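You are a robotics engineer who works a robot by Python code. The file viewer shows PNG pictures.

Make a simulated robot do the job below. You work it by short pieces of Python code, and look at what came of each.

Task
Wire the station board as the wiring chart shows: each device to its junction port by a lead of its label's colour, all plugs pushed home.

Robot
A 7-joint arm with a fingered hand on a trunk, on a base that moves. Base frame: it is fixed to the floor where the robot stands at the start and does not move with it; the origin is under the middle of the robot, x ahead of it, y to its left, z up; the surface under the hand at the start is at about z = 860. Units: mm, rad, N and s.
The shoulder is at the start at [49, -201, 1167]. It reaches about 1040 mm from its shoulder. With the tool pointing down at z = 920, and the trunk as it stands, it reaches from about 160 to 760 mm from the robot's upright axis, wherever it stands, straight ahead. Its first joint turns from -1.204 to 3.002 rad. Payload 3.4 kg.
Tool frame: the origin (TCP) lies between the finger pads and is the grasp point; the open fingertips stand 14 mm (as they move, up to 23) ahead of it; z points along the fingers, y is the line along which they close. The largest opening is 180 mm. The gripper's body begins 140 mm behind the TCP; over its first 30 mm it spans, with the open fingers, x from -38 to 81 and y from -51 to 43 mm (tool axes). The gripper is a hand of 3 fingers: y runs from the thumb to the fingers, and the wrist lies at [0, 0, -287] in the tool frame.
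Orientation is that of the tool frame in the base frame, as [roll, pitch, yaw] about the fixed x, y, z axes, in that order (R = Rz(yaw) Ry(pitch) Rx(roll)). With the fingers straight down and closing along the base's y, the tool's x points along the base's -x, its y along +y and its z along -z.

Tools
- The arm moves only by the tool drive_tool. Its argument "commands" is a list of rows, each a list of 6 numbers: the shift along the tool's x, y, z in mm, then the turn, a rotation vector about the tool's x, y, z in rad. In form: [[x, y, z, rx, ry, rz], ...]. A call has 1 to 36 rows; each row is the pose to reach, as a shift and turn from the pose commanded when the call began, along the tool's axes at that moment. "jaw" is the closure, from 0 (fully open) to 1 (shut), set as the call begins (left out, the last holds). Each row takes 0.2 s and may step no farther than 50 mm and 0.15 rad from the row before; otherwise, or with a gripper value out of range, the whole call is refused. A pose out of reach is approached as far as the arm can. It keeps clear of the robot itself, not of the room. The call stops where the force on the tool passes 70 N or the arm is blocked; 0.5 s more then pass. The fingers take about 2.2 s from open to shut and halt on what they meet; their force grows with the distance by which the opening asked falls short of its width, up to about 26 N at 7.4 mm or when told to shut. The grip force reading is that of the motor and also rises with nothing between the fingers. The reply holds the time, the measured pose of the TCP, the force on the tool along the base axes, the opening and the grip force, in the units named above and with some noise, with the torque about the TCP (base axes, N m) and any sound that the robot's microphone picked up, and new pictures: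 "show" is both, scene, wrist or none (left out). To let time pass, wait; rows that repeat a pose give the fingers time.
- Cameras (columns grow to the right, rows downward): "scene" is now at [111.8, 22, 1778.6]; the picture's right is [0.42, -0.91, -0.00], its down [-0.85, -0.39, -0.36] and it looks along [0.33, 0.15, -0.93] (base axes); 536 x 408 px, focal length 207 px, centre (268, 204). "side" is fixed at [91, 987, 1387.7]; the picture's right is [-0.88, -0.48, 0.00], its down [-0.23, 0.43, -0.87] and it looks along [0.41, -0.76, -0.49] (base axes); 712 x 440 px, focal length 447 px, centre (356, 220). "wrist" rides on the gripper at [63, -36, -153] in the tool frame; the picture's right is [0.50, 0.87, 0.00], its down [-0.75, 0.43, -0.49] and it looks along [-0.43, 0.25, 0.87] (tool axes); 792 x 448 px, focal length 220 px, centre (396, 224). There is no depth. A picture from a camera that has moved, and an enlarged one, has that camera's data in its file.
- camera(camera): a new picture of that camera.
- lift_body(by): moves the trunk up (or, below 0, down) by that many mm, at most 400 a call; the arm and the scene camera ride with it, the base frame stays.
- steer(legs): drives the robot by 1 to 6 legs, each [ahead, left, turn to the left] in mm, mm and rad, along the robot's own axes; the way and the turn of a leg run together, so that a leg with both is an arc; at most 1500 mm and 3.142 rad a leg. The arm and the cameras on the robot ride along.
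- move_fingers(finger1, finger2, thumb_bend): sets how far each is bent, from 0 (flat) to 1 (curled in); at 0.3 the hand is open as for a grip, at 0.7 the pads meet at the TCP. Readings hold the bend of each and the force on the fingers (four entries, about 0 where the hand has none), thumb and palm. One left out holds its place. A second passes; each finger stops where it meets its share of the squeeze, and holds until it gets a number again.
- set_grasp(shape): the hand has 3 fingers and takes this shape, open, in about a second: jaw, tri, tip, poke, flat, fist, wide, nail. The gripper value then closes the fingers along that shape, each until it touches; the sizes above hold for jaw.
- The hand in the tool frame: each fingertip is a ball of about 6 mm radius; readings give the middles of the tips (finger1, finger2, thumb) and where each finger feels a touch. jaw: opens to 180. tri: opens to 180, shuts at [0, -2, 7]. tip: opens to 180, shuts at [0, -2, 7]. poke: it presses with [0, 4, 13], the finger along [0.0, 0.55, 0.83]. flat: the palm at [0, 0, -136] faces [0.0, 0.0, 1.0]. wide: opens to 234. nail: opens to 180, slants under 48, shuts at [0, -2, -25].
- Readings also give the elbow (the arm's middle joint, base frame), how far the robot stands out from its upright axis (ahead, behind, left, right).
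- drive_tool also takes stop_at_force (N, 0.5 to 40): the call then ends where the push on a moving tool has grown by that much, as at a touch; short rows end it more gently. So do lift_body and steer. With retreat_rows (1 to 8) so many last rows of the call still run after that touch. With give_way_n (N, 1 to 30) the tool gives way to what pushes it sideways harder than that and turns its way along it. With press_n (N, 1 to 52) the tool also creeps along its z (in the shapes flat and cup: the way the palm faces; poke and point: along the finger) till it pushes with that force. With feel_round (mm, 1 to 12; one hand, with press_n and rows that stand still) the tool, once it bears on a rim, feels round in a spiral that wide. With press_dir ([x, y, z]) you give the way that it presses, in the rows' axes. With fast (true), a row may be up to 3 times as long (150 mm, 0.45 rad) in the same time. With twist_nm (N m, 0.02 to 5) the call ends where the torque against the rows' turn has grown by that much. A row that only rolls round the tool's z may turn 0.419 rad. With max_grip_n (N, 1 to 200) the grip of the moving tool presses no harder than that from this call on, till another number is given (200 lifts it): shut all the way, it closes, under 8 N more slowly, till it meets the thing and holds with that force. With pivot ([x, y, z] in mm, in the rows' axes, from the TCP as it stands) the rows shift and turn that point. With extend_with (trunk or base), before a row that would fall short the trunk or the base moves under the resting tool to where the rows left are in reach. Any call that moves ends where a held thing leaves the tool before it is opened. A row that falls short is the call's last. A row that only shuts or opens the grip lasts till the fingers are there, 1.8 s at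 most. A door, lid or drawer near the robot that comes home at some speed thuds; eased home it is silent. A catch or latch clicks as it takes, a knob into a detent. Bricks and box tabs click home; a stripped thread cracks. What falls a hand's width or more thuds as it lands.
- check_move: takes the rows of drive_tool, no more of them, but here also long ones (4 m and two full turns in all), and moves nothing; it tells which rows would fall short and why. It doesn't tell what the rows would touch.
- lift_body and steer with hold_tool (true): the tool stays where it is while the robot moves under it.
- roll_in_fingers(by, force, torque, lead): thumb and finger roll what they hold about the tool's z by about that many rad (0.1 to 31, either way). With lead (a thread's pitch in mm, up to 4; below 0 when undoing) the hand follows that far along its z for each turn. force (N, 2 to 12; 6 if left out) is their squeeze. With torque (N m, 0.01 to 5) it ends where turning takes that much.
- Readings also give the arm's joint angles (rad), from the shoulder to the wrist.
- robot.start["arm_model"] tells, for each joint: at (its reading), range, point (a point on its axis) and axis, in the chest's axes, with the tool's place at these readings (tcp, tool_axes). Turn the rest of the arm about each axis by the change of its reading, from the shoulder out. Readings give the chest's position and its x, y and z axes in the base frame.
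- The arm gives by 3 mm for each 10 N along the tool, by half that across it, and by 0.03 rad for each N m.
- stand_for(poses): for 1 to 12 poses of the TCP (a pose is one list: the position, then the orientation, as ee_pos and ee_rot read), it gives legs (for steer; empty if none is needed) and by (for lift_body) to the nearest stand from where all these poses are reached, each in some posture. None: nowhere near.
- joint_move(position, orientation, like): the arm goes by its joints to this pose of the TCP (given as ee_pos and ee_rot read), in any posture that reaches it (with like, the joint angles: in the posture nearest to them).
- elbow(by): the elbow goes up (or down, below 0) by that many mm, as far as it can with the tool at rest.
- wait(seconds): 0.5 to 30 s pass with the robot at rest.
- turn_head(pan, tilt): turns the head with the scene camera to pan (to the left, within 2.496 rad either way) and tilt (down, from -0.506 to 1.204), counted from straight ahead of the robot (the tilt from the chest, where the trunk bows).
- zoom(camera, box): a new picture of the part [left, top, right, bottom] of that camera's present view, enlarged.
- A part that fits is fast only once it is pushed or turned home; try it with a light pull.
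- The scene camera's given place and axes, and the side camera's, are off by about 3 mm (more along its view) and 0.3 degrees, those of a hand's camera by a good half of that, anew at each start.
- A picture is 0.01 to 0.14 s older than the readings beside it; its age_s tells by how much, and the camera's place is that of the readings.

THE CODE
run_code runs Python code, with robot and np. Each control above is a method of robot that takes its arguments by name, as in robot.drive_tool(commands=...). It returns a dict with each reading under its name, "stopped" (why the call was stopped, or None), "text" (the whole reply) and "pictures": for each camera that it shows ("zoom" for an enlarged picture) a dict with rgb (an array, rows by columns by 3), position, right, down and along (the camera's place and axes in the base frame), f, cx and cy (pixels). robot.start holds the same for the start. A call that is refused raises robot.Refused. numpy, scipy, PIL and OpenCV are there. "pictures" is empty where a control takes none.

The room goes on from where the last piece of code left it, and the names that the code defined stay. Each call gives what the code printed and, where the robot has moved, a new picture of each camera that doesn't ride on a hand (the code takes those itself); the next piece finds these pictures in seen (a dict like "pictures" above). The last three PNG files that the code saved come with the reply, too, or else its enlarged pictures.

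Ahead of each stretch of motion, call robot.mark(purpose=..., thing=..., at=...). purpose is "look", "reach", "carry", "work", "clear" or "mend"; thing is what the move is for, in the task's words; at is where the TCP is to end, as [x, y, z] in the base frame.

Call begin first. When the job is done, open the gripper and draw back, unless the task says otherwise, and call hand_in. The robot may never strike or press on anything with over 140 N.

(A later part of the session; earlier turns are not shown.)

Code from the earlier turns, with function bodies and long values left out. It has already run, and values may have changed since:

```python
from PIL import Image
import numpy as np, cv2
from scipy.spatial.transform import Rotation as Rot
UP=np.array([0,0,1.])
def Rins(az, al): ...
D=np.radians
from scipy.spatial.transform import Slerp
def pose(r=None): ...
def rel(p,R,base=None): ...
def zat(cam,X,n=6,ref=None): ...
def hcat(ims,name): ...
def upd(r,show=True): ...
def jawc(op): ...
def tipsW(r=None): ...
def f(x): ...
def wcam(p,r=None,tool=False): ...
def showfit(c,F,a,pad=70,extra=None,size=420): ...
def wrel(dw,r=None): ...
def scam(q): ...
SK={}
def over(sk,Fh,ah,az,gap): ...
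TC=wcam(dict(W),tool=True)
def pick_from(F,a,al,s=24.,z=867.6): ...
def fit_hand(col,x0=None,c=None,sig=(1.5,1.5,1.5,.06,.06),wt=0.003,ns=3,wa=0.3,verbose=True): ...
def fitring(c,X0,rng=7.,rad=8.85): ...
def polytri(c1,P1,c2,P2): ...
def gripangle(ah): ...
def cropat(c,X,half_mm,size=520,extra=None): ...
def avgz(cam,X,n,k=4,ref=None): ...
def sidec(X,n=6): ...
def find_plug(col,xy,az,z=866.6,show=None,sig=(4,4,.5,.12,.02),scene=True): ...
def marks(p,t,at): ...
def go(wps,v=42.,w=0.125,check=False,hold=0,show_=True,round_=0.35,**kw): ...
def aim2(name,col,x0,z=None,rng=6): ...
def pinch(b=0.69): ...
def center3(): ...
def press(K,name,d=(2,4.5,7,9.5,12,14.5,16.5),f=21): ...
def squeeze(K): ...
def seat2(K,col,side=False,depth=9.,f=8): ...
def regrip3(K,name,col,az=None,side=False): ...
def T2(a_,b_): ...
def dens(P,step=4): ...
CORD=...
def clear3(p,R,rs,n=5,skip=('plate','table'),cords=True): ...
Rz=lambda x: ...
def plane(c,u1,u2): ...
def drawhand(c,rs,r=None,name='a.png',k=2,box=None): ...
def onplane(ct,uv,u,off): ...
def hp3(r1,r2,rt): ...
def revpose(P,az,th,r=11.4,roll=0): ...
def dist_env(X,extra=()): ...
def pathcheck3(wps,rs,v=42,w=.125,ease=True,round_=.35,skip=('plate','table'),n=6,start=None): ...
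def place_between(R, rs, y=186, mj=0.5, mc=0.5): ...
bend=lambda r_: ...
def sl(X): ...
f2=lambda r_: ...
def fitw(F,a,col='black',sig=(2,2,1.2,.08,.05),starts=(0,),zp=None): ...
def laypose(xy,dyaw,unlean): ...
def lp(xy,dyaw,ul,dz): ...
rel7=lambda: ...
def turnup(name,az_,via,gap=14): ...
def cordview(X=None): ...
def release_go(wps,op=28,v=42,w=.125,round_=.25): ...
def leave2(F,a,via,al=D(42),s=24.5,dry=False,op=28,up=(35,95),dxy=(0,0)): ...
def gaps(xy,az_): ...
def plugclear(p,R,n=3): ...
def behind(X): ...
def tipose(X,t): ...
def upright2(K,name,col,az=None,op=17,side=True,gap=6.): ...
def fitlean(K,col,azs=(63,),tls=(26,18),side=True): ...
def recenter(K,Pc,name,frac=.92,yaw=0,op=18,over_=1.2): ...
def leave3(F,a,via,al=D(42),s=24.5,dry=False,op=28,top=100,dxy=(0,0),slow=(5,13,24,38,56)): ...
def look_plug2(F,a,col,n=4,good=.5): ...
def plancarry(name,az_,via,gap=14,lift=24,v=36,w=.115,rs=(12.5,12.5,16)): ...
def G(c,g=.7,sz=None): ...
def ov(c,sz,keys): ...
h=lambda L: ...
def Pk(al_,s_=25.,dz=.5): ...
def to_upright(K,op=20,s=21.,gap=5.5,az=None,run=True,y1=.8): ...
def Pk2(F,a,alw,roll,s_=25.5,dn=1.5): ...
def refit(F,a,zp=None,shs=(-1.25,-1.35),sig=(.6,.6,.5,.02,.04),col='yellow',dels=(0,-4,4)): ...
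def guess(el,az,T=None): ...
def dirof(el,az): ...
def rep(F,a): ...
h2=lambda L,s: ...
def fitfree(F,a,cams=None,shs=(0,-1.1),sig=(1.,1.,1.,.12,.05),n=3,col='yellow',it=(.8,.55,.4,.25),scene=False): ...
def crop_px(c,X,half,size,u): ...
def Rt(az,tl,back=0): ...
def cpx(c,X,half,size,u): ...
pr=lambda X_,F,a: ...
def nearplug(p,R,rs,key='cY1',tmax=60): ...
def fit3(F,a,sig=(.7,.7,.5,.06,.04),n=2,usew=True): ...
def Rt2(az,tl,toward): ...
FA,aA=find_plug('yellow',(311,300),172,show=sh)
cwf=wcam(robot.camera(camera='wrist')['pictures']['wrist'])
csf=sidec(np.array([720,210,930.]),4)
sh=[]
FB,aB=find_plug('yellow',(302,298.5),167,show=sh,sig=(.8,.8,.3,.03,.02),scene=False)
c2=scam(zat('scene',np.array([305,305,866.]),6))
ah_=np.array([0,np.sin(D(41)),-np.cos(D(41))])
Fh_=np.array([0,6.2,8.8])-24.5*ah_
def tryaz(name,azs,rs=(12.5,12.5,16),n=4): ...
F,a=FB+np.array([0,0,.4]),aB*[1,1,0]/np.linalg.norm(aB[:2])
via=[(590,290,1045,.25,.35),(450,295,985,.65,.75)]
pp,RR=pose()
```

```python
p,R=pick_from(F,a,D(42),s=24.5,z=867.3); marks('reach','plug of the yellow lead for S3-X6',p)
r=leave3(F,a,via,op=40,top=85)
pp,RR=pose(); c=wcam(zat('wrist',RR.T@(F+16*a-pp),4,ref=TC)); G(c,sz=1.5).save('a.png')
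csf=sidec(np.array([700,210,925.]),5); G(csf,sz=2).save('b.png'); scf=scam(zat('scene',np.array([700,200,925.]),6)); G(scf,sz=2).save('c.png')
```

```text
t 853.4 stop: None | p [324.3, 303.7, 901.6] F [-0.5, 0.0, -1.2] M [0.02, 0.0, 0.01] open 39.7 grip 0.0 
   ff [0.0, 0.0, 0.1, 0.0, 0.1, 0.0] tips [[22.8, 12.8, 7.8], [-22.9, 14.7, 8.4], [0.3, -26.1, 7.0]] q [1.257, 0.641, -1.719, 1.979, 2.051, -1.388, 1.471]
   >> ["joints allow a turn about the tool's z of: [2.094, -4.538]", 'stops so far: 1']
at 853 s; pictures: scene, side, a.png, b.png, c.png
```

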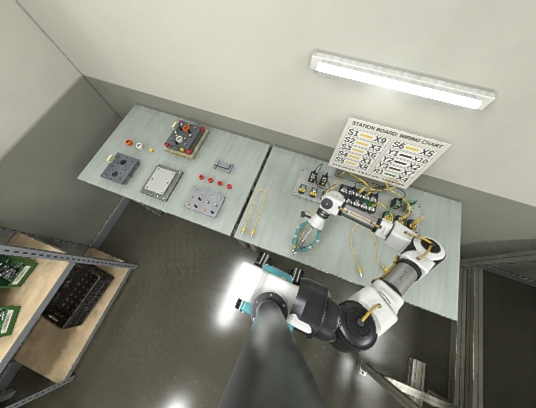

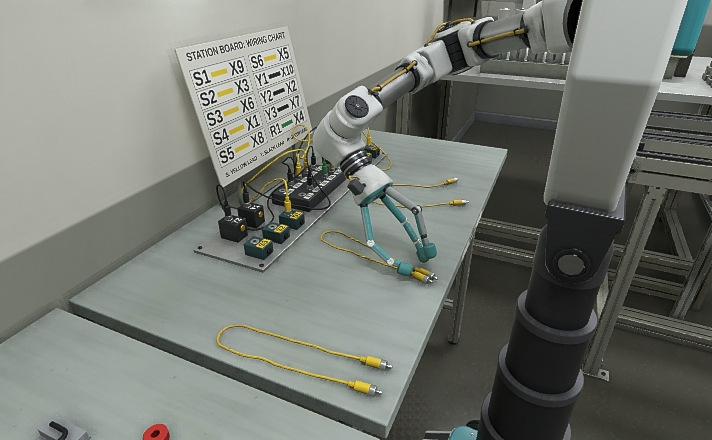

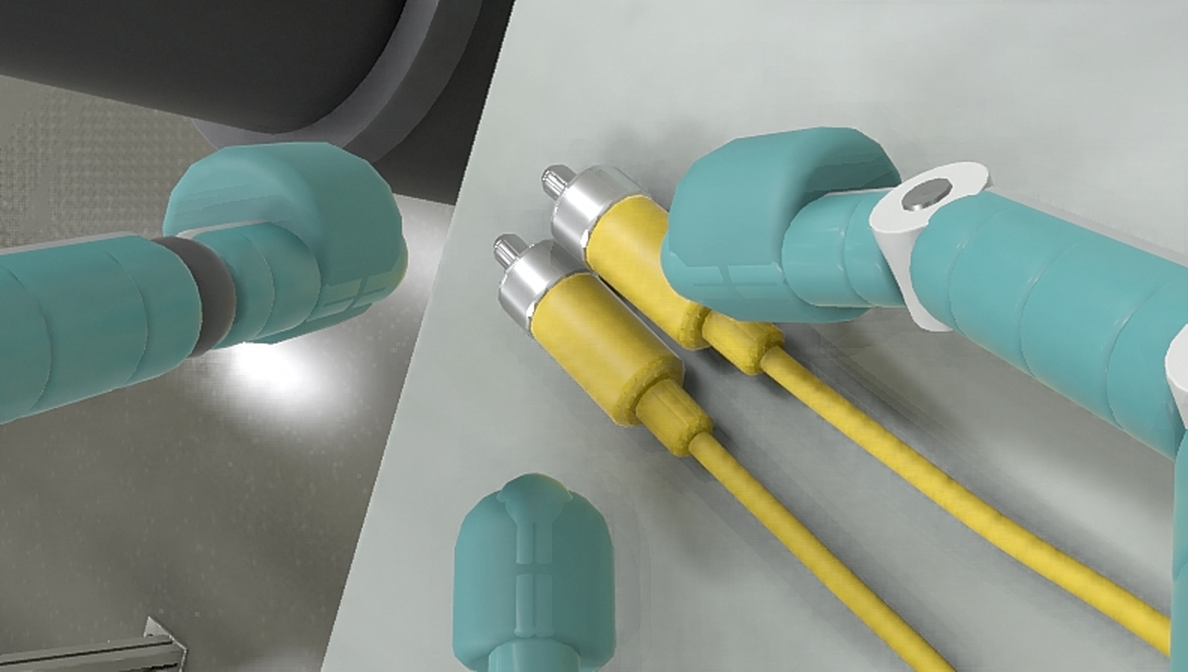

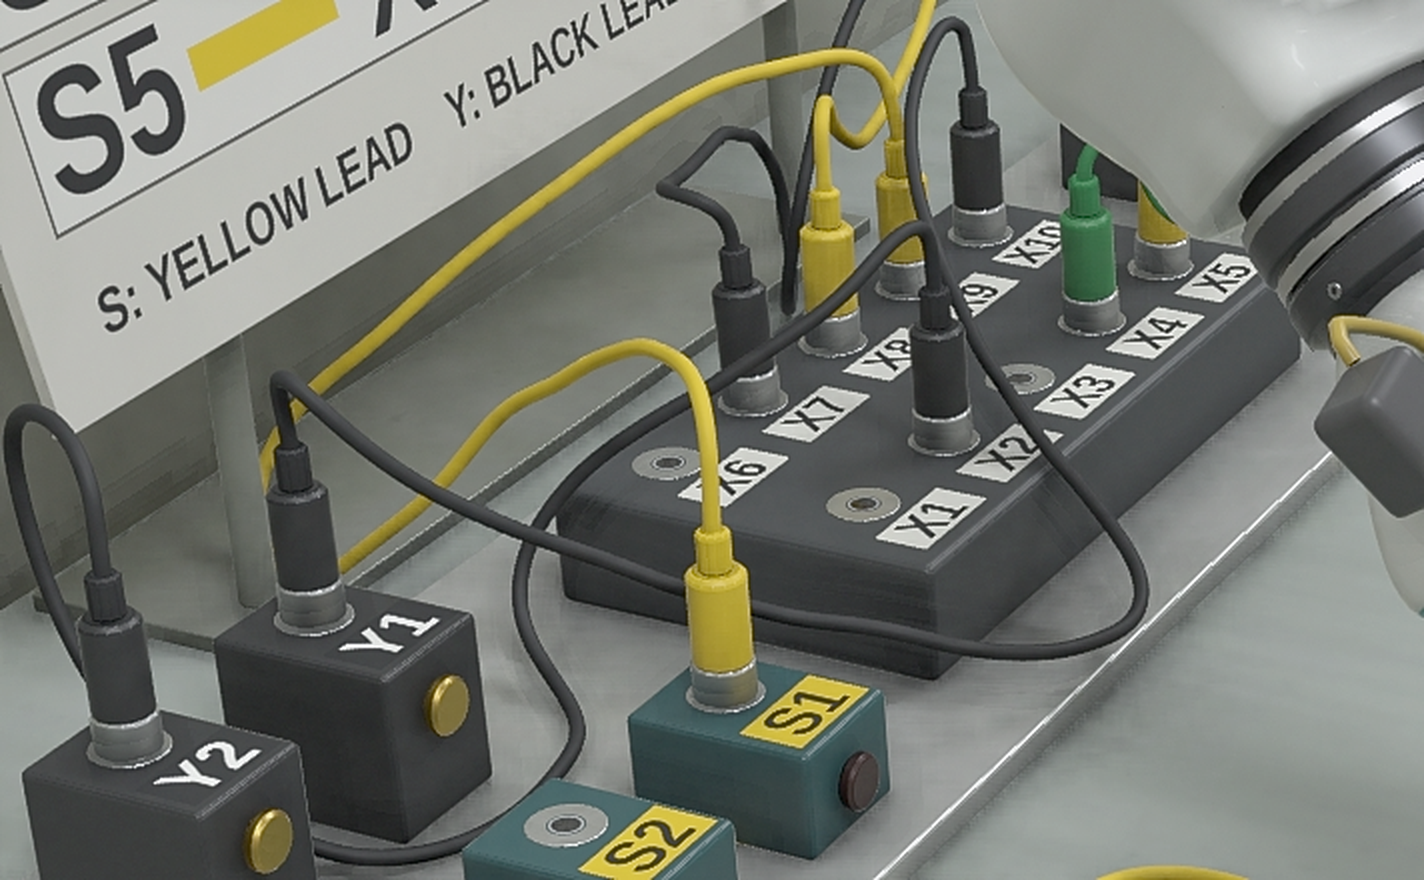

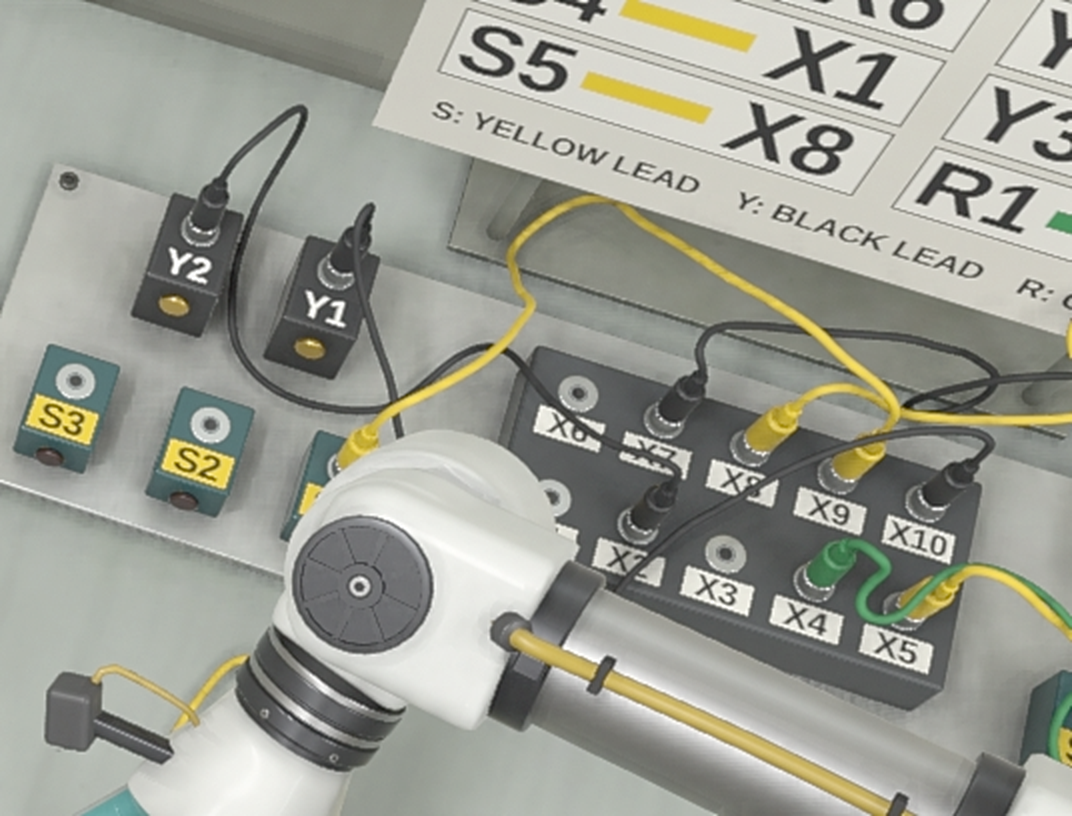

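```python
FB,aB,sc=look_plug2(FB,aB,'yellow',good=.55); im1=Image.open('b.png').copy()
FA2,aA2,sc=look_plug2(FA,aA,'yellow',good=.4); hcat([im1,Image.open('b.png')],'b.png')
for nm_ in ('X6','X3','S2','S3'):
    Kc_,s_=fitring(scf,SK[nm_],9); Ks_,s2=fitring(csf,SK[nm_],6) if nm_!='S3' else (SK[nm_],0); print(nm_,SK[nm_],'scene',Kc_,round(s_,2),'side',Ks_,round(s2,2))
sc2=dict(scf); sc2['position']=np.array(scf['position'])+np.array([-1.,5.6,0])
print('X2'); o=polytri(sc2,h2([(668,470),(650,455),(615,444),(585,425),(555,397),(525,362),(495,346),(455,358),(415,392)],2),csf,h2([(930,235),(905,235),(860,280),(800,325),(720,378),(650,420),(585,468),(540,525),(520,590),(535,660),(575,720),(560,775)],2))
print('S1'); o=polytri(sc2,h2([(385,415),(410,398),(450,380),(490,355),(520,320),(528,298),(513,265),(525,232)],2),csf,h2([(710,500),(703,410),(685,365),(640,345),(590,362),(540,390),(495,420),(455,465),(420,505),(345,570)],2))
print('X10'); o=polytri(sc2,h2([(985,440),(940,430),(880,437),(820,453),(760,483),(700,518),(660,545),(625,585)],2),csf,h2([(968,40),(950,22),(925,55),(912,120),(915,200),(940,275),(985,355),(1040,435),(1100,510),(1138,580)],2))
```

```text
plug mid [304.23 303.04 866.22] az/el [166.07 359.7 ] sc 0.52 5
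plug mid [318.8  316.83 868.85] az/el [171.63   9.56] sc 0.43 1
X6 [731.5 187.7 898.8] scene [733.1 181.  898.8] 1.18 side [732.4 187.1 898.8] 1.1
X3 [680.53 103.09 899.5 ] scene [682.73  96.89 899.5 ] 1.17 side [680.93 103.29 899.5 ] 1.03
S2 [648.38 336.81 895.5 ] scene [648.98 331.01 895.5 ] 1.2 side [647.98 338.31 895.5 ] 1.15
S3 [643.76 401.57 895.5 ] scene [644.06 396.07 895.5 ] 1.19 side [643.76 401.57 895.5 ] 0
X2
(334.0, 235.0) [[677.2, 150.7, 957.9, 0.0]]
(325.0, 227.5) [[683.0, 159.0, 954.3, 0.1]]
(307.5, 222.0) [[683.7, 173.8, 951.1, 0.0]]
(292.5, 212.5) [[691.4, 187.1, 943.7, 0.0]]
(277.5, 198.5) [[706.0, 201.4, 932.3, 0.1], [776.9, 182.3, 814.1, -0.2]]
(262.5, 181.0) [[727.5, 216.5, 915.6, 0.1], [765.9, 207.5, 852.7, -0.1]]
(247.5, 173.0) [[740.2, 229.3, 898.3, 0.3]]
(227.5, 179.0) [[707.7, 248.0, 929.6, 0.0], [736.2, 242.6, 882.2, -0.0]]
(207.5, 196.0) [[664.7, 262.6, 962.9, 0.1], [719.5, 252.7, 867.7, -0.2]]
S1
(192.5, 207.5) [[655.4, 269.9, 951.0, 0.1]]
(205.0, 199.0) [[660.8, 263.7, 963.3, 0.1]]
(225.0, 190.0) [[675.8, 250.7, 964.2, 0.1]]
(245.0, 177.5) [[698.4, 237.7, 958.2, 0.1]]
(260.0, 160.0) [[734.3, 227.9, 936.3, 0.1]]
(264.0, 149.0) [[760.4, 225.1, 914.8, 0.0]]
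(256.5, 132.5) [[801.7, 231.5, 872.8, 0.1]]
(262.5, 116.0) [[820.2, 231.9, 874.9, 15.3]]
X10
(492.5, 220.0) [[746.7, 30.0, 959.9, 0.0], [771.9, 17.0, 921.7, -0.1]]
(470.0, 215.0) [[743.9, 48.7, 959.2, 0.0], [744.5, 48.4, 958.3, -0.0]]
(440.0, 218.5) [[714.8, 78.5, 982.5, 0.0], [733.9, 69.7, 952.7, -0.1]]
(410.0, 226.5) [[721.8, 88.7, 942.6, -0.1]]
(380.0, 241.5) [[705.2, 105.3, 928.6, -0.2]]
(350.0, 259.0) [[682.8, 122.7, 919.6, -0.0]]
(330.0, 272.5) [[666.0, 133.9, 913.6, -0.2]]
(312.5, 292.5) [[647.8, 139.8, 900.6, -0.2]]
at 853 s; pictures: b.png
```

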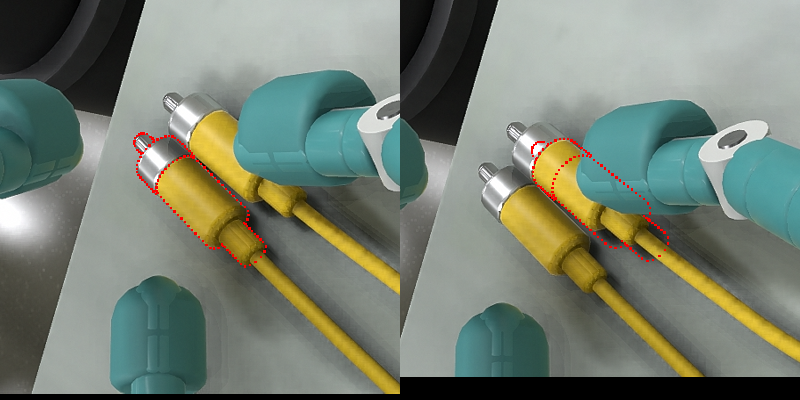

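```python
CORD['cX2']=np.array([[679,145,941],[678,147,954],[678,152,958],[683,160,954],[685,174,951],[691.4,187,943.7],[706,201.4,932.3],[727.5,216.5,915.6],[740,229,898],[736,243,882],[720,253,871]],float)
CORD['cS1']=np.array([[653,272,937],[654,271,951],[657,267,961],[663,262,965],[676,251,964],[698,238,958],[734,228,936],[760,225,915],[802,231,873]],float)
CORD['cX10']=np.array([[743,28,941],[745,29,957],[746,34,962],[744,48,959],[734,70,953],[722,89,943],[705,105,929],[683,123,920],[666,134,913],[648,140,901],[620,155,885],[608,175,880]],float)
CORD['cY1']=np.array([[734,311,954],[733,311,968],[728,308,973],[716,298,958],[700,283,938],[685,266,918],[668,245,902],[640,222,890],[612,195,882]],float)
F,a=FB.copy(),aB.copy(); p,R=pick_from(F,a,D(42),s=24.5,z=867.3); p=p-R[:,0]*6.2; pp,RR=pose(); m=p+UP*15
pts=[pp+(m-pp)*k for k in(.25,.55,.85,1)]+[p+UP*k for k in(12,9,6.5,4,2,.6,-.4,-1.2,-2,-2.8,-3.6,-4.4)]
Rs=Slerp([0,1],Rot.from_matrix([RR,R]))([.3,.6,.85]+[1]*13).as_matrix()
r=upd(robot.drive_tool(commands=[[float(x) for x in rel(q,Q)] for q,Q in zip(pts,Rs)],jaw=jawc(19),stop_at_force=1.8)); print(tipsW().round(1))
pp,RR=pose(); c=wcam(zat('wrist',np.array([0,0,12.]),4,ref=TC)); hcat([cropat(c,F+16*a,45,700),cropat(sidec(F+16*a),F+16*a,45,700)],'a.png')
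```

```text
t 855.5 stop: stopped in row 8: the force on the tool changed by as much as was asked; the commanded pose now lies on the row's line, as far along as the tool got | p [312.3, 295.7, 889.2] F [-0.3, 0.3, 0.0] M [-0.02, -0.01, -0.02] open 18.7 grip 0.0 
   ff [0.1, 0.0, 0.0, 0.0, 0.0, 0.1] tips [[13.7, 9.8, 7.9], [-14.1, 7.8, 7.1], [-0.3, -15.7, 7.2]] q [1.244, 0.663, -1.752, 2.007, 2.025, -1.356, 1.463]
   >> ["joints allow a turn about the tool's z of: [2.094, -4.538]", 'stops so far: 1', "stopped in row 8: the force on the tool changed by as much as was asked; the commanded pose now lies on the row's line, as far along as the tool got"]
[[316.3 308.8 876.6]
 [308.7 282.  878.7]
 [296.9 299.3 896.1]]
at 856 s; pictures: scene, side, a.png
```

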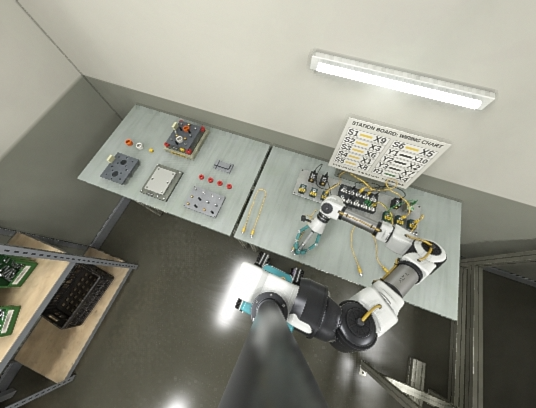

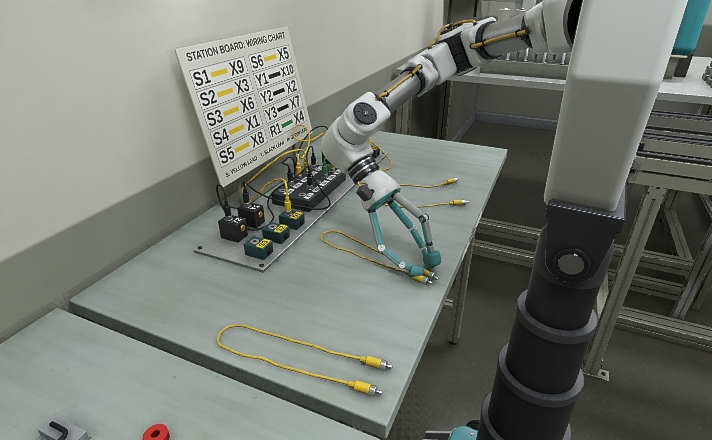

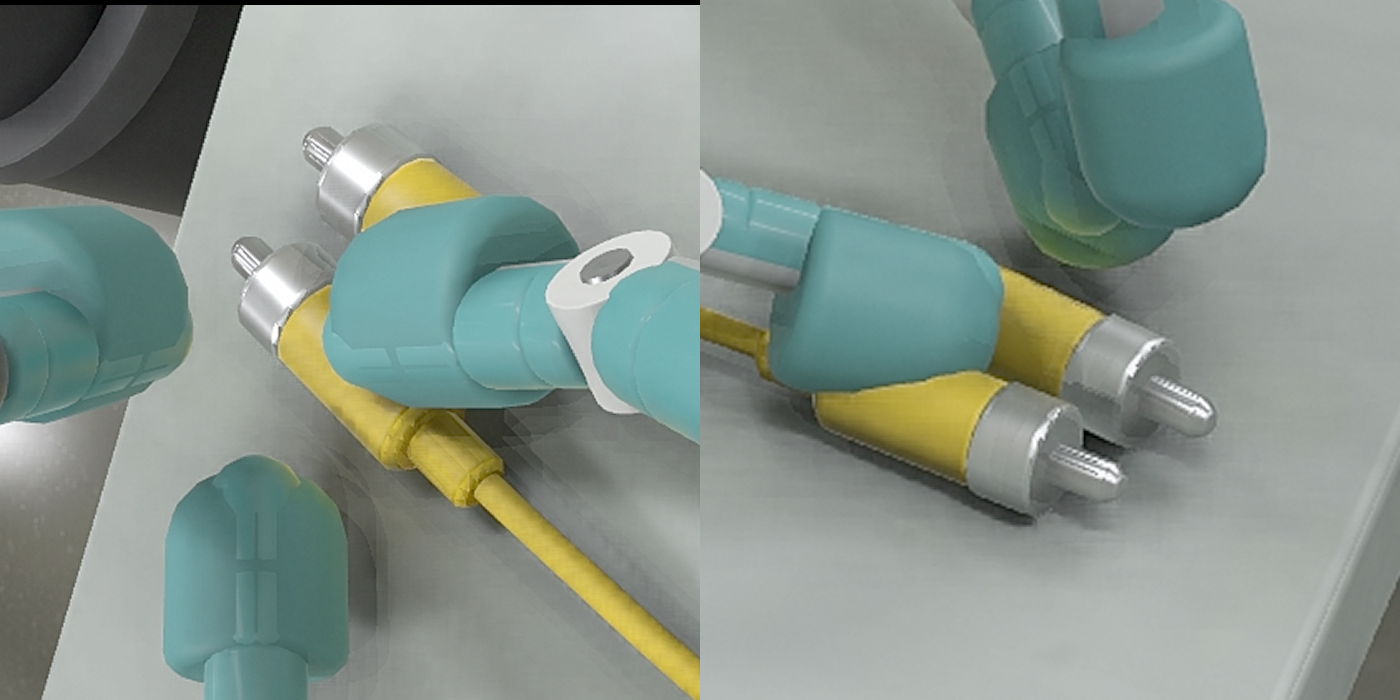

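```python
pp,RR=pose(); xr=-RR[:,0]*[1,1,0]; xr/=np.linalg.norm(xr)
rows=[xr*u-UP*w_ for u,w_ in ((1.2,1),(2.5,2.2),(3.8,3.8),(4.8,5.6),(5.4,7.4),(5.7,9),(5.8,10.2),(5.8,11.2),(5.8,12.2),(5.8,13.2))]
r=upd(robot.drive_tool(commands=[wrel(x) for x in rows],jaw=jawc(19),stop_at_force=3.5)); print(tipsW().round(1))
pp,RR=pose(); c=wcam(zat('wrist',np.array([0,0,12.]),4,ref=TC)); hcat([cropat(c,F+16*a+xr*6,45,700),cropat(sidec(F+16*a),F+16*a+xr*6,45,700)],'a.png')
```

```text
t 858.7 stop: None | p [310.6, 289.0, 876.5] F [0.5, -0.5, 2.3] M [0.0, 0.03, -0.01] open 19.0 grip 0.1 
   ff [1.2, 0.9, 0.0, 0.0, 0.0, 0.1] tips [[13.3, 6.0, 6.9], [-14.4, 6.5, 6.8], [-0.3, -15.7, 7.2]] q [1.225, 0.667, -1.761, 1.991, 2.007, -1.353, 1.442]
   >> ['touch: [[15.3, 12.6, 10.9], [-11.9, 10.3, 14.0], -]', "joints allow a turn about the tool's z of: [2.094, -4.538]", 'stops so far: 1']
[[312.7 302.2 867.4]
 [306.3 275.2 867.1]
 [295.2 292.6 883.4]]
at 859 s; pictures: scene, side, a.png
```

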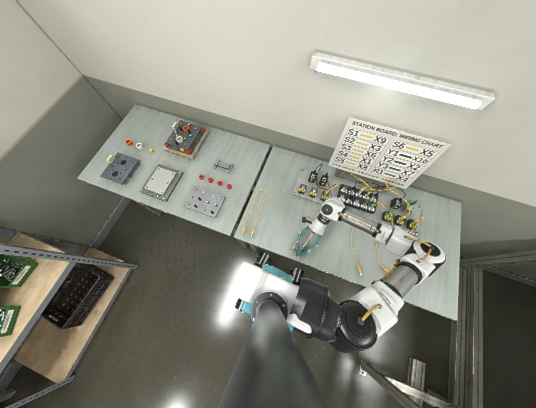

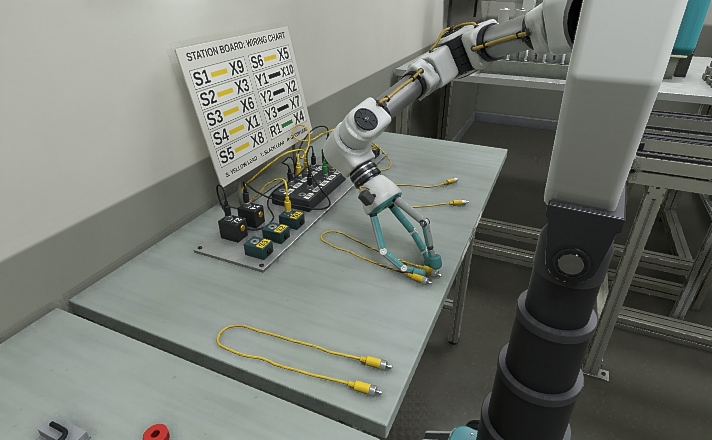

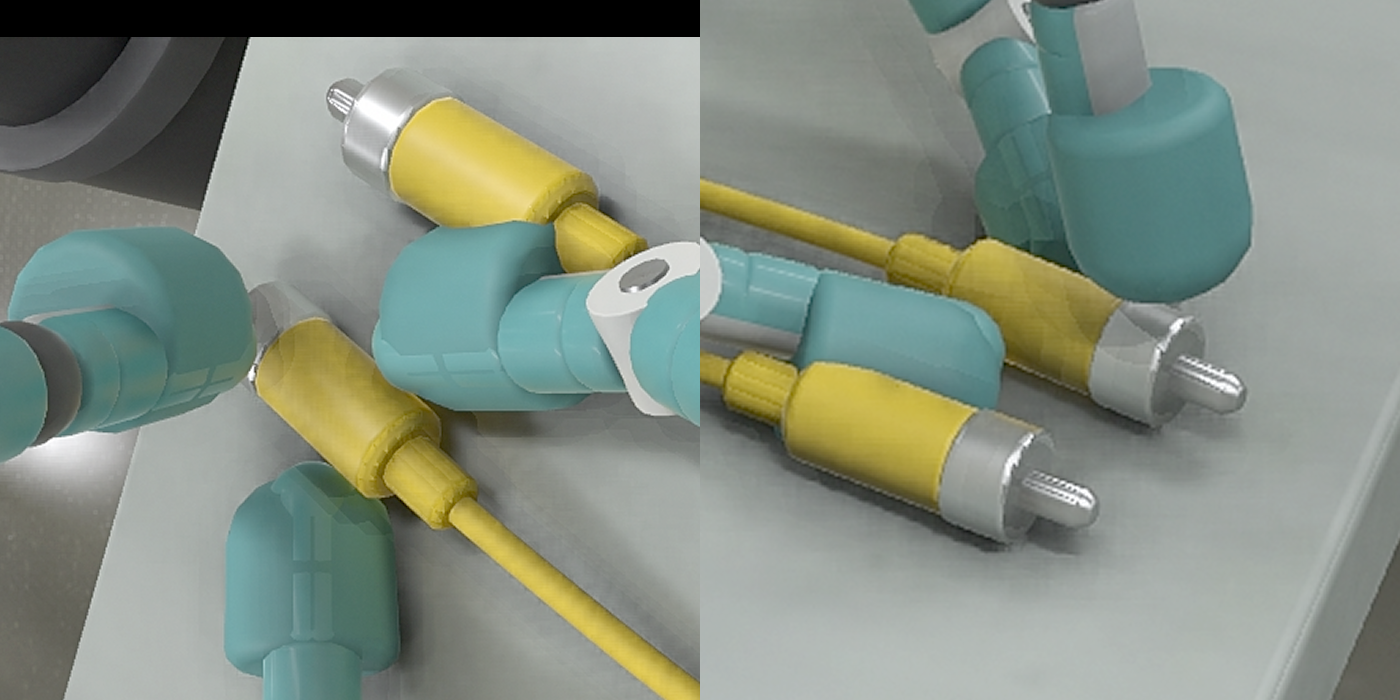

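```python
F,a=refit(F+xr*11.5,a,zp=866.4,shs=(0,0),sig=(1.2,1.2,.4,.06,.02),dels=(0,0))
im1=Image.open('a.png').copy()
pp,RR=pose(); print('yaw in hand',np.degrees(np.arcsin((RR.T@a)[0])))
```

```text
[286.4 293.9 866.8] [170.4   0.2] [-0.2 -0.6] [0.89, 0.89]
s 23.7 perp [-0.2 -1.3  0.4]
yaw in hand 4.569252977349292
at 859 s; pictures: a.png
```

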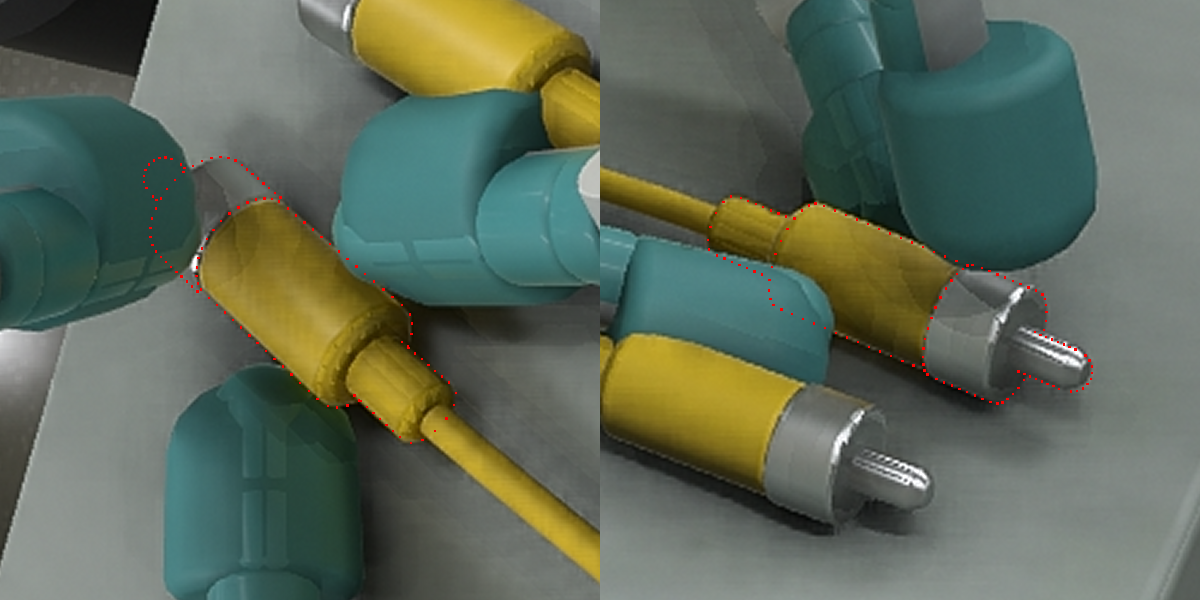

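```python
r=pinch(); xh,Fh,ah,c=fit_hand('yellow',x0=[0,6,9.5,0,D(42)],ns=3); ga=gripangle(ah); print('grip angle',ga)
hcat([showfit(c,Fh,ah,size=500,pad=150)],'a.png')
wps=plancarry('X6',162,[(360,270,935,.15,.2),(500,225,1000,.55,.6),(660,200,1010,.92,.95),('r',-12,3,32,1,1)])
```

```text
t 859.6 stop: None | p [310.3, 289.5, 877.0] F [1.1, -0.3, 3.7] M [0.01, 0.0, 0.02] open 9.2 grip 5.8 
   ff [6.6, 5.6, 0.1, 0.1, 0.1, 0.0] tips [[11.4, 6.5, 9.4], [-10.7, 4.1, 8.8], [-0.3, -15.7, 7.2]] q [1.227, 0.667, -1.761, 1.993, 2.007, -1.353, 1.442]
   >> ['mean force: [0.65, -0.43, 3.22]', 'touch: [[8.7, 7.0, 12.1], [-6.8, 5.8, 11.0], -]', 'stops so far: 1']
[[310.5, 301.2, 865.9], [303.9, 280.1, 868.1]]
hand fit [-0.59  6.45 10.82] yaw/al [-3.34 40.73] s_pinch 24.6 high 2.0 sc 0.419 tip [ -2.54 -15.37  36.16] others [([-3.3, 40.7], 0.419), ([-3.3, 40.7], 0.419)]
grip angle (36.4, 22.2)
seated [(4.0, 'cX2@84', 'th_2'), (11.4, 'cS1@116', 'f1_3'), (12.1, 'J', 'th_0'), (13.9, 'plugX7', 'f2_2'), (16.3, 'cX7@4', 'f2_3')] [(-3.7, 'J', 0), (17.0, 'cX2@102', 3), (25.7, 'plugX7', 1)]
upright [(-4.5, 'plugX7', 'f2_4'), (-4.2, 'cX7@8', 'f2_5'), (-2.9, 'cX2@80', 'th_3'), (13.3, 'cS1@140', 'f1_3')]
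17 rows; [(-4.3, 'cX2@76', 'th_2', 0.98), (19.0, 'cX7@16', 'f2_1', 0.98), (21.4, 'plugX7', 'f2_1', 0.98), (22.5, 'cS1@116', 'f1_1', 0.98), (30.1, 'J', 'th_0', 0.98)] every row is in reach
plug [(12.3, 'cX2@76', 0), (14.3, 'J', 0), (14.3, 'cX2@92', 1)]
at 860 s; pictures: scene, side, a.png
```

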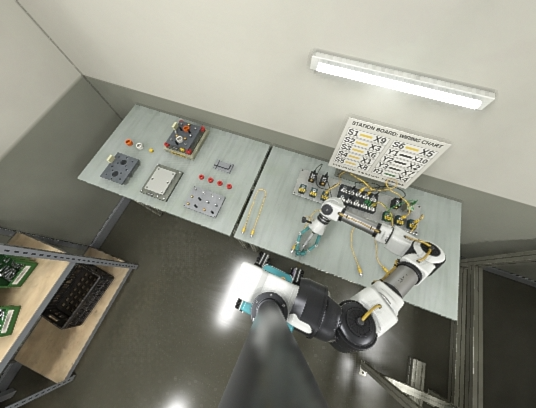

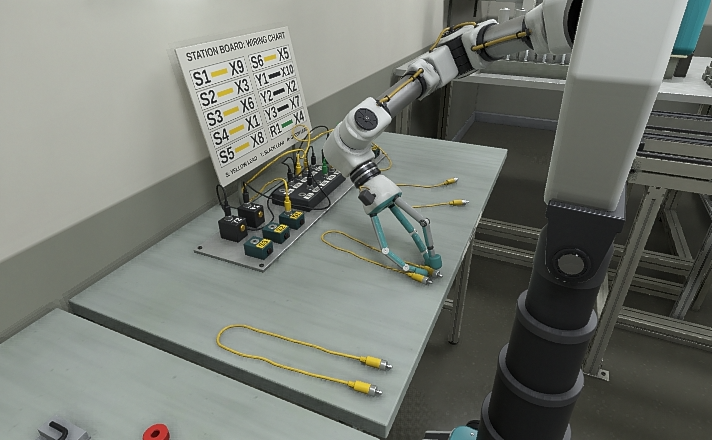

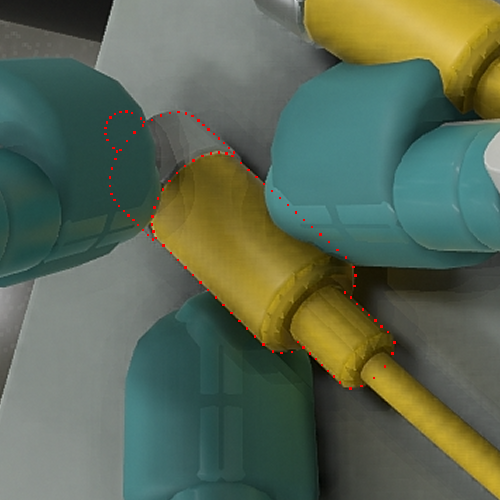

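```python
import inspect
cw,cs=cordview()
c=robot.camera(camera='side')['pictures']['side']
z=robot.zoom(camera='side',box=[150,60,560,330])['pictures']['zoom']
Image.fromarray(z['rgb']).resize((1424,int(1424*z['rgb'].shape[0]/z['rgb'].shape[1])),Image.LANCZOS).save('b.png')
c=robot.camera(camera='scene')['pictures']['scene']
Image.fromarray(c['rgb']).resize((1072,816),Image.LANCZOS).save('c.png')
```

```text
at 860 s; pictures: a.png, b.png, c.png
```

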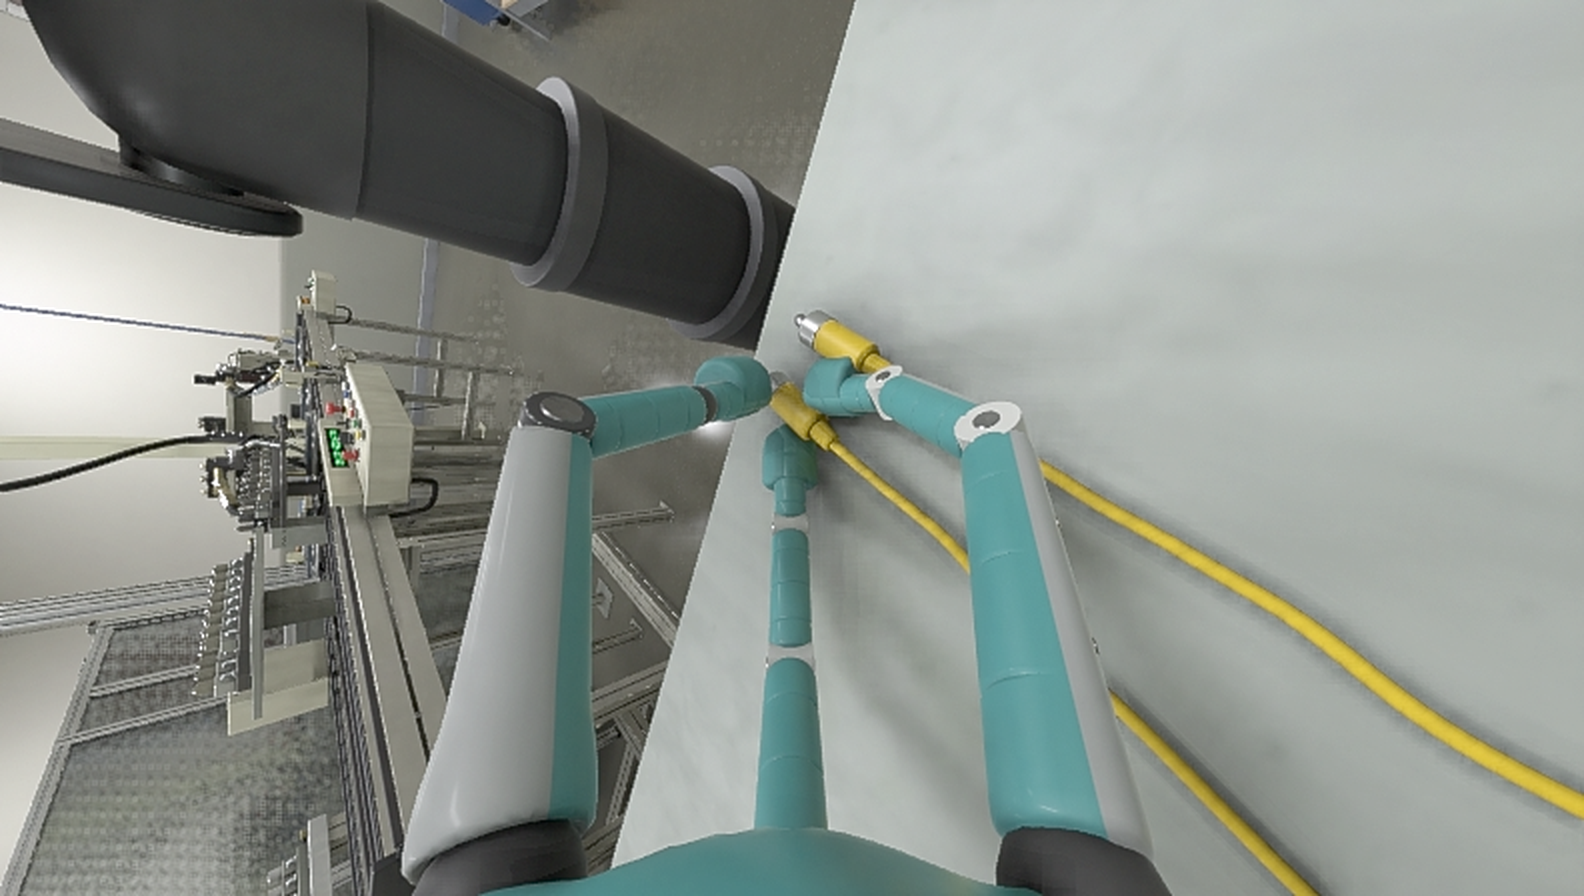

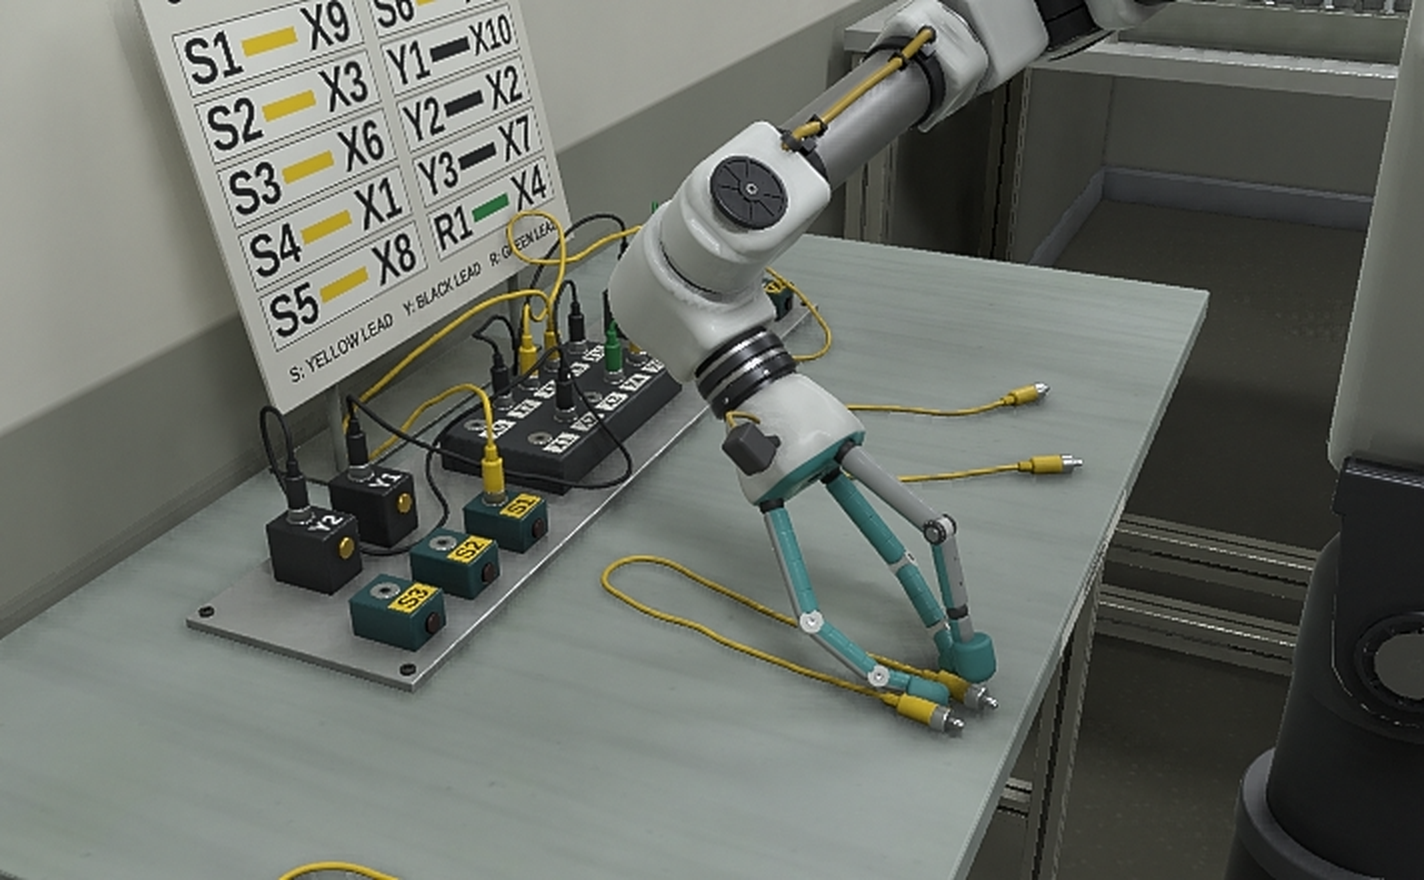

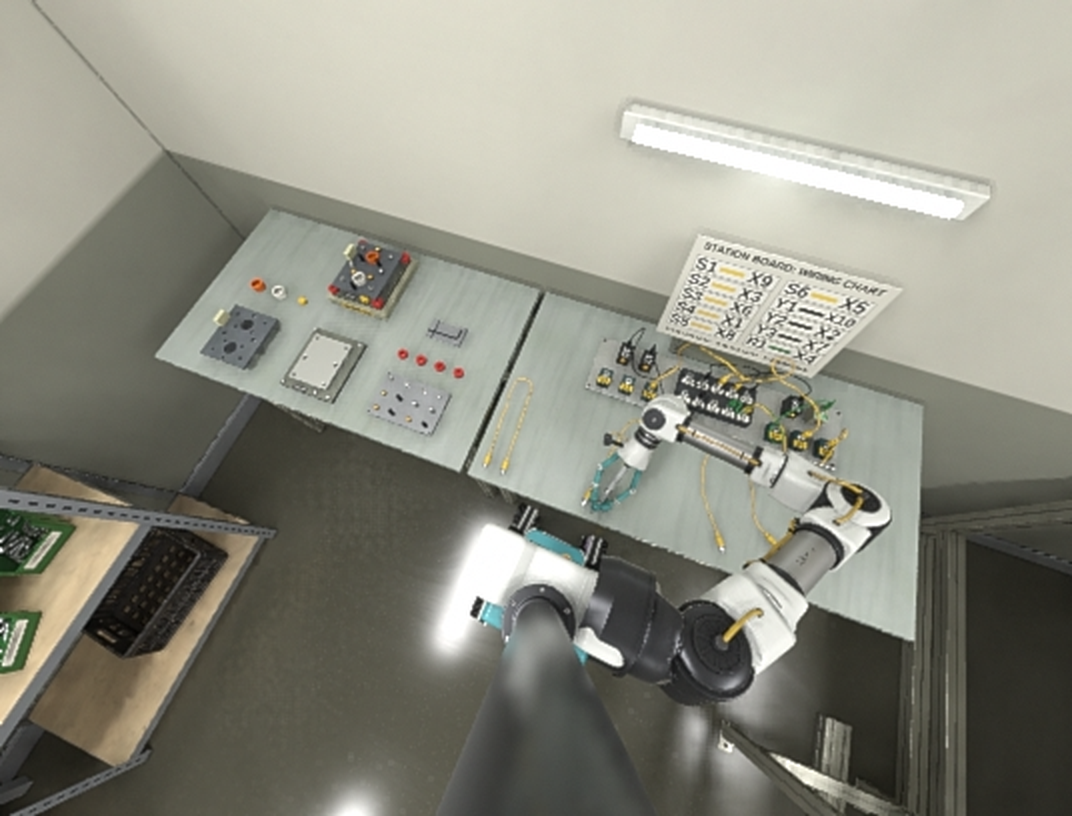

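```python
pp,RR=pose()
xh_,Fh_2,ah_2,c=fit_hand('yellow',x0=xh,ns=2) if 'yellow' in globals().get('COL',{'yellow':1}) else None
cs=sidec(pp,6)
hcat([showfit(c,Fh_2,ah_2,size=600,pad=150),cropat(cs,pp-UP*8,40,600)],'a.png')
print(xh,Fh,ah)
```

```text
hand fit [-0.58  6.45 10.82] yaw/al [-3.34 40.72] s_pinch 24.6 high 2.0 sc 0.423 tip [ -2.54 -15.37  36.16] others [([-3.3, 40.7], 0.423)]
[-0.59  6.45 10.82 -0.06  0.71] [-1.98 -9.18 28.98] [ 0.06  0.65 -0.76]
at 860 s; pictures: a.png
```

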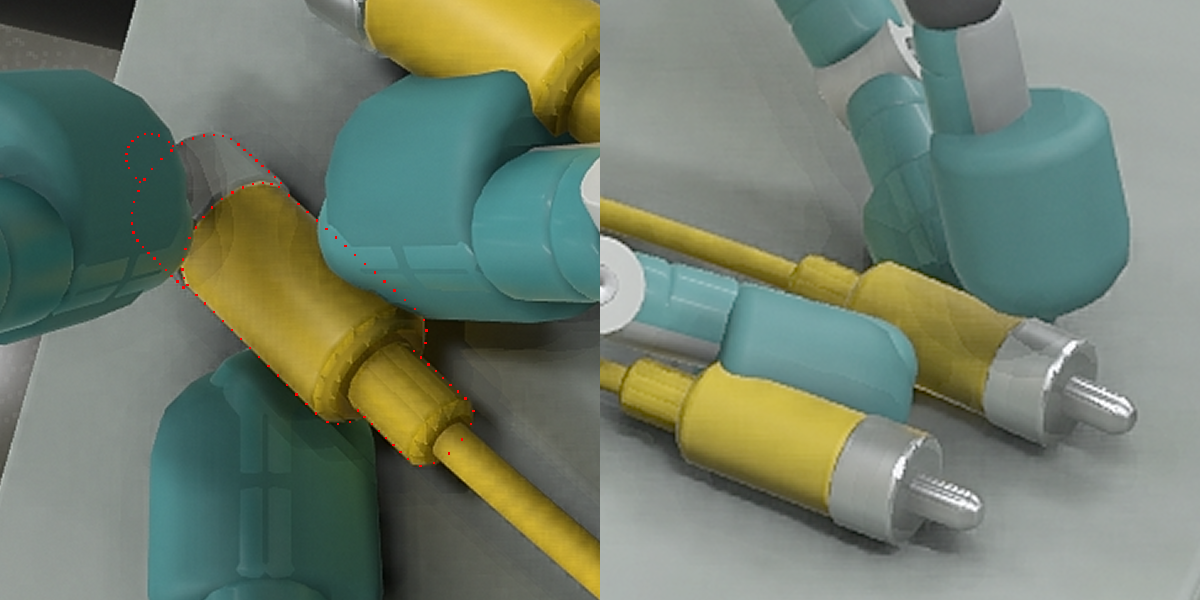

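```python
marks('carry','yellow lead plug to X6',wps[-1][0])
r=go(wps[:1],v=20,w=.1); ga=gripangle(ah); print('grip',ga,r['finger forces'],r['touch'])
if ga is not None and abs(ga[0])<18:
    r=go(wps[1:],v=36,w=.115); print('grip',gripangle(ah))
    xh,Fh,ah,K=aim2('X6','yellow',xh)
else:
    xh_,Fh_2,ah_2,c=fit_hand('yellow',x0=xh,ns=2); showfit(c,Fh_2,ah_2,size=600,pad=150).save('a.png')
```

```text
t 860.7 stop: None | p [314.3, 287.4, 901.1] F [-0.5, 1.2, -0.1] M [0.01, 0.02, -0.01] open 11.6 grip 4.4 
   ff [4.5, 4.4, 0.1, 0.1, 0.0, 0.0] tips [[12.4, 8.4, 10.2], [-11.2, 5.4, 9.7], [-0.3, -15.7, 7.2]] q [1.274, 0.698, -1.744, 2.075, 1.991, -1.353, 1.506]
   >> ['touch: [[7.1, 6.9, 10.1], [-7.3, 7.2, 10.3], -]', "joints allow a turn about the tool's z of: [2.094, -4.538]", 'stops so far: 1']
grip (3.4, 23.8) [4.5, 4.4, 0.1, 0.1, 0.0, 0.0] [[7.1, 6.9, 10.1], [-7.3, 7.2, 10.3], None]
t 864.6 stop: None | p [720.1, 192.0, 951.5] F [-0.3, 0.3, 0.0] M [0.01, -0.01, 0.03] open 11.7 grip 4.5 
   ff [4.5, 4.5, 0.0, 0.0, 0.1, 0.0] tips [[12.4, 8.4, 10.2], [-11.2, 5.4, 9.7], [-0.3, -15.7, 7.2]] q [1.429, 0.693, -1.974, 2.011, 0.497, -1.337, 1.979]
   >> ['touch: [[7.4, 8.0, 9.7], [-7.5, 7.4, 10.2], -]', "joints allow a turn about the tool's z of: [2.618, -5.411]", 'stops so far: 1']
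grip (7.9, 23.8)
hand fit [([-0.1, 7.9, 11.1], [-2.3, 41.0], [-1.5, -14.0, 36.3], 0.404), ([-0.1, 8.0, 11.1], [-2.3, 41.2], [-1.5, -14.1, 36.3], 0.403)]
ring [732.9 186.5 898.8] 0.49 refined [732.86 186.2  898.8 ] radius 9.07 n 35 -> dz 3.5
tip-socket [-0.14  1.84 16.03] axis [-0.   -0.01  1.  ]
at 865 s; pictures: scene, side, a.png
```

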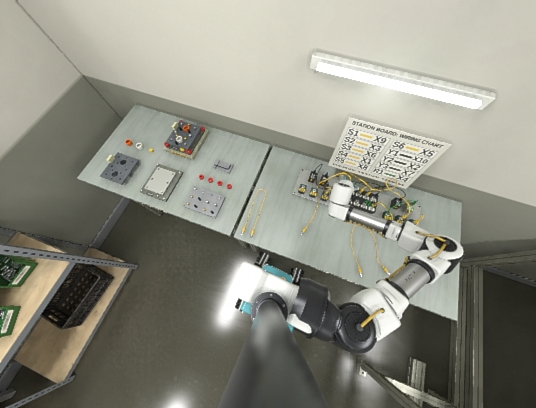

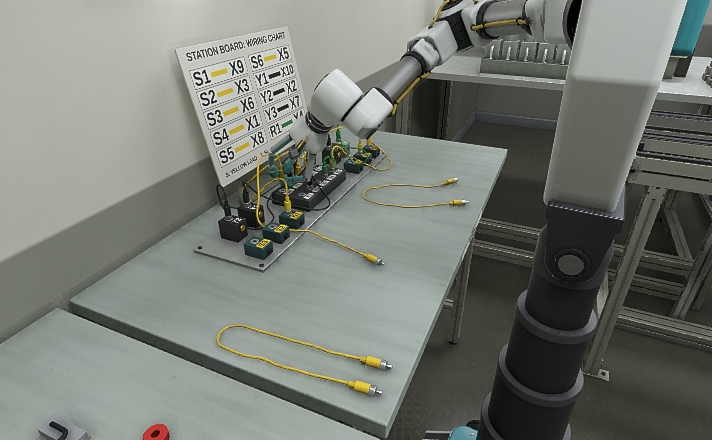

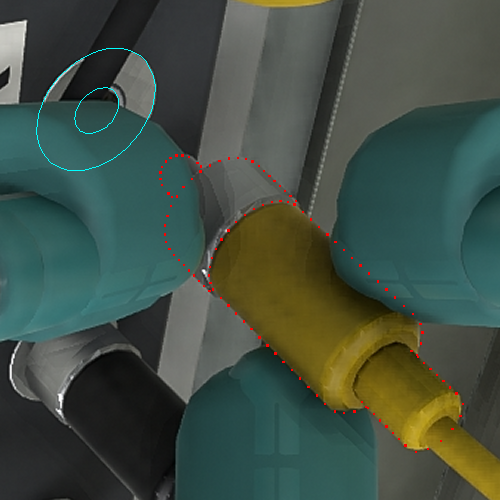

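```python
pp,RR=pose()
cw=wcam(avgz('wrist',RR.T@(K+UP*8-pp),4,k=2,ref=TC)); cs=sidec(K+UP*20,6)
def G2(c,g=.7):
    c=dict(c); c['rgb']=(255*(c['rgb']/255.)**g).astype(np.uint8); return c
hcat([cropat(G2(cw),K+UP*8,40,700),cropat(G2(cs),K+UP*25,55,700)],'a.png')
cordview()
print(cw['position'],K)
```

```text
[ 617.36  287.46 1045.11] [732.9 186.5 898.8]
at 865 s; pictures: a.png, b.png
```

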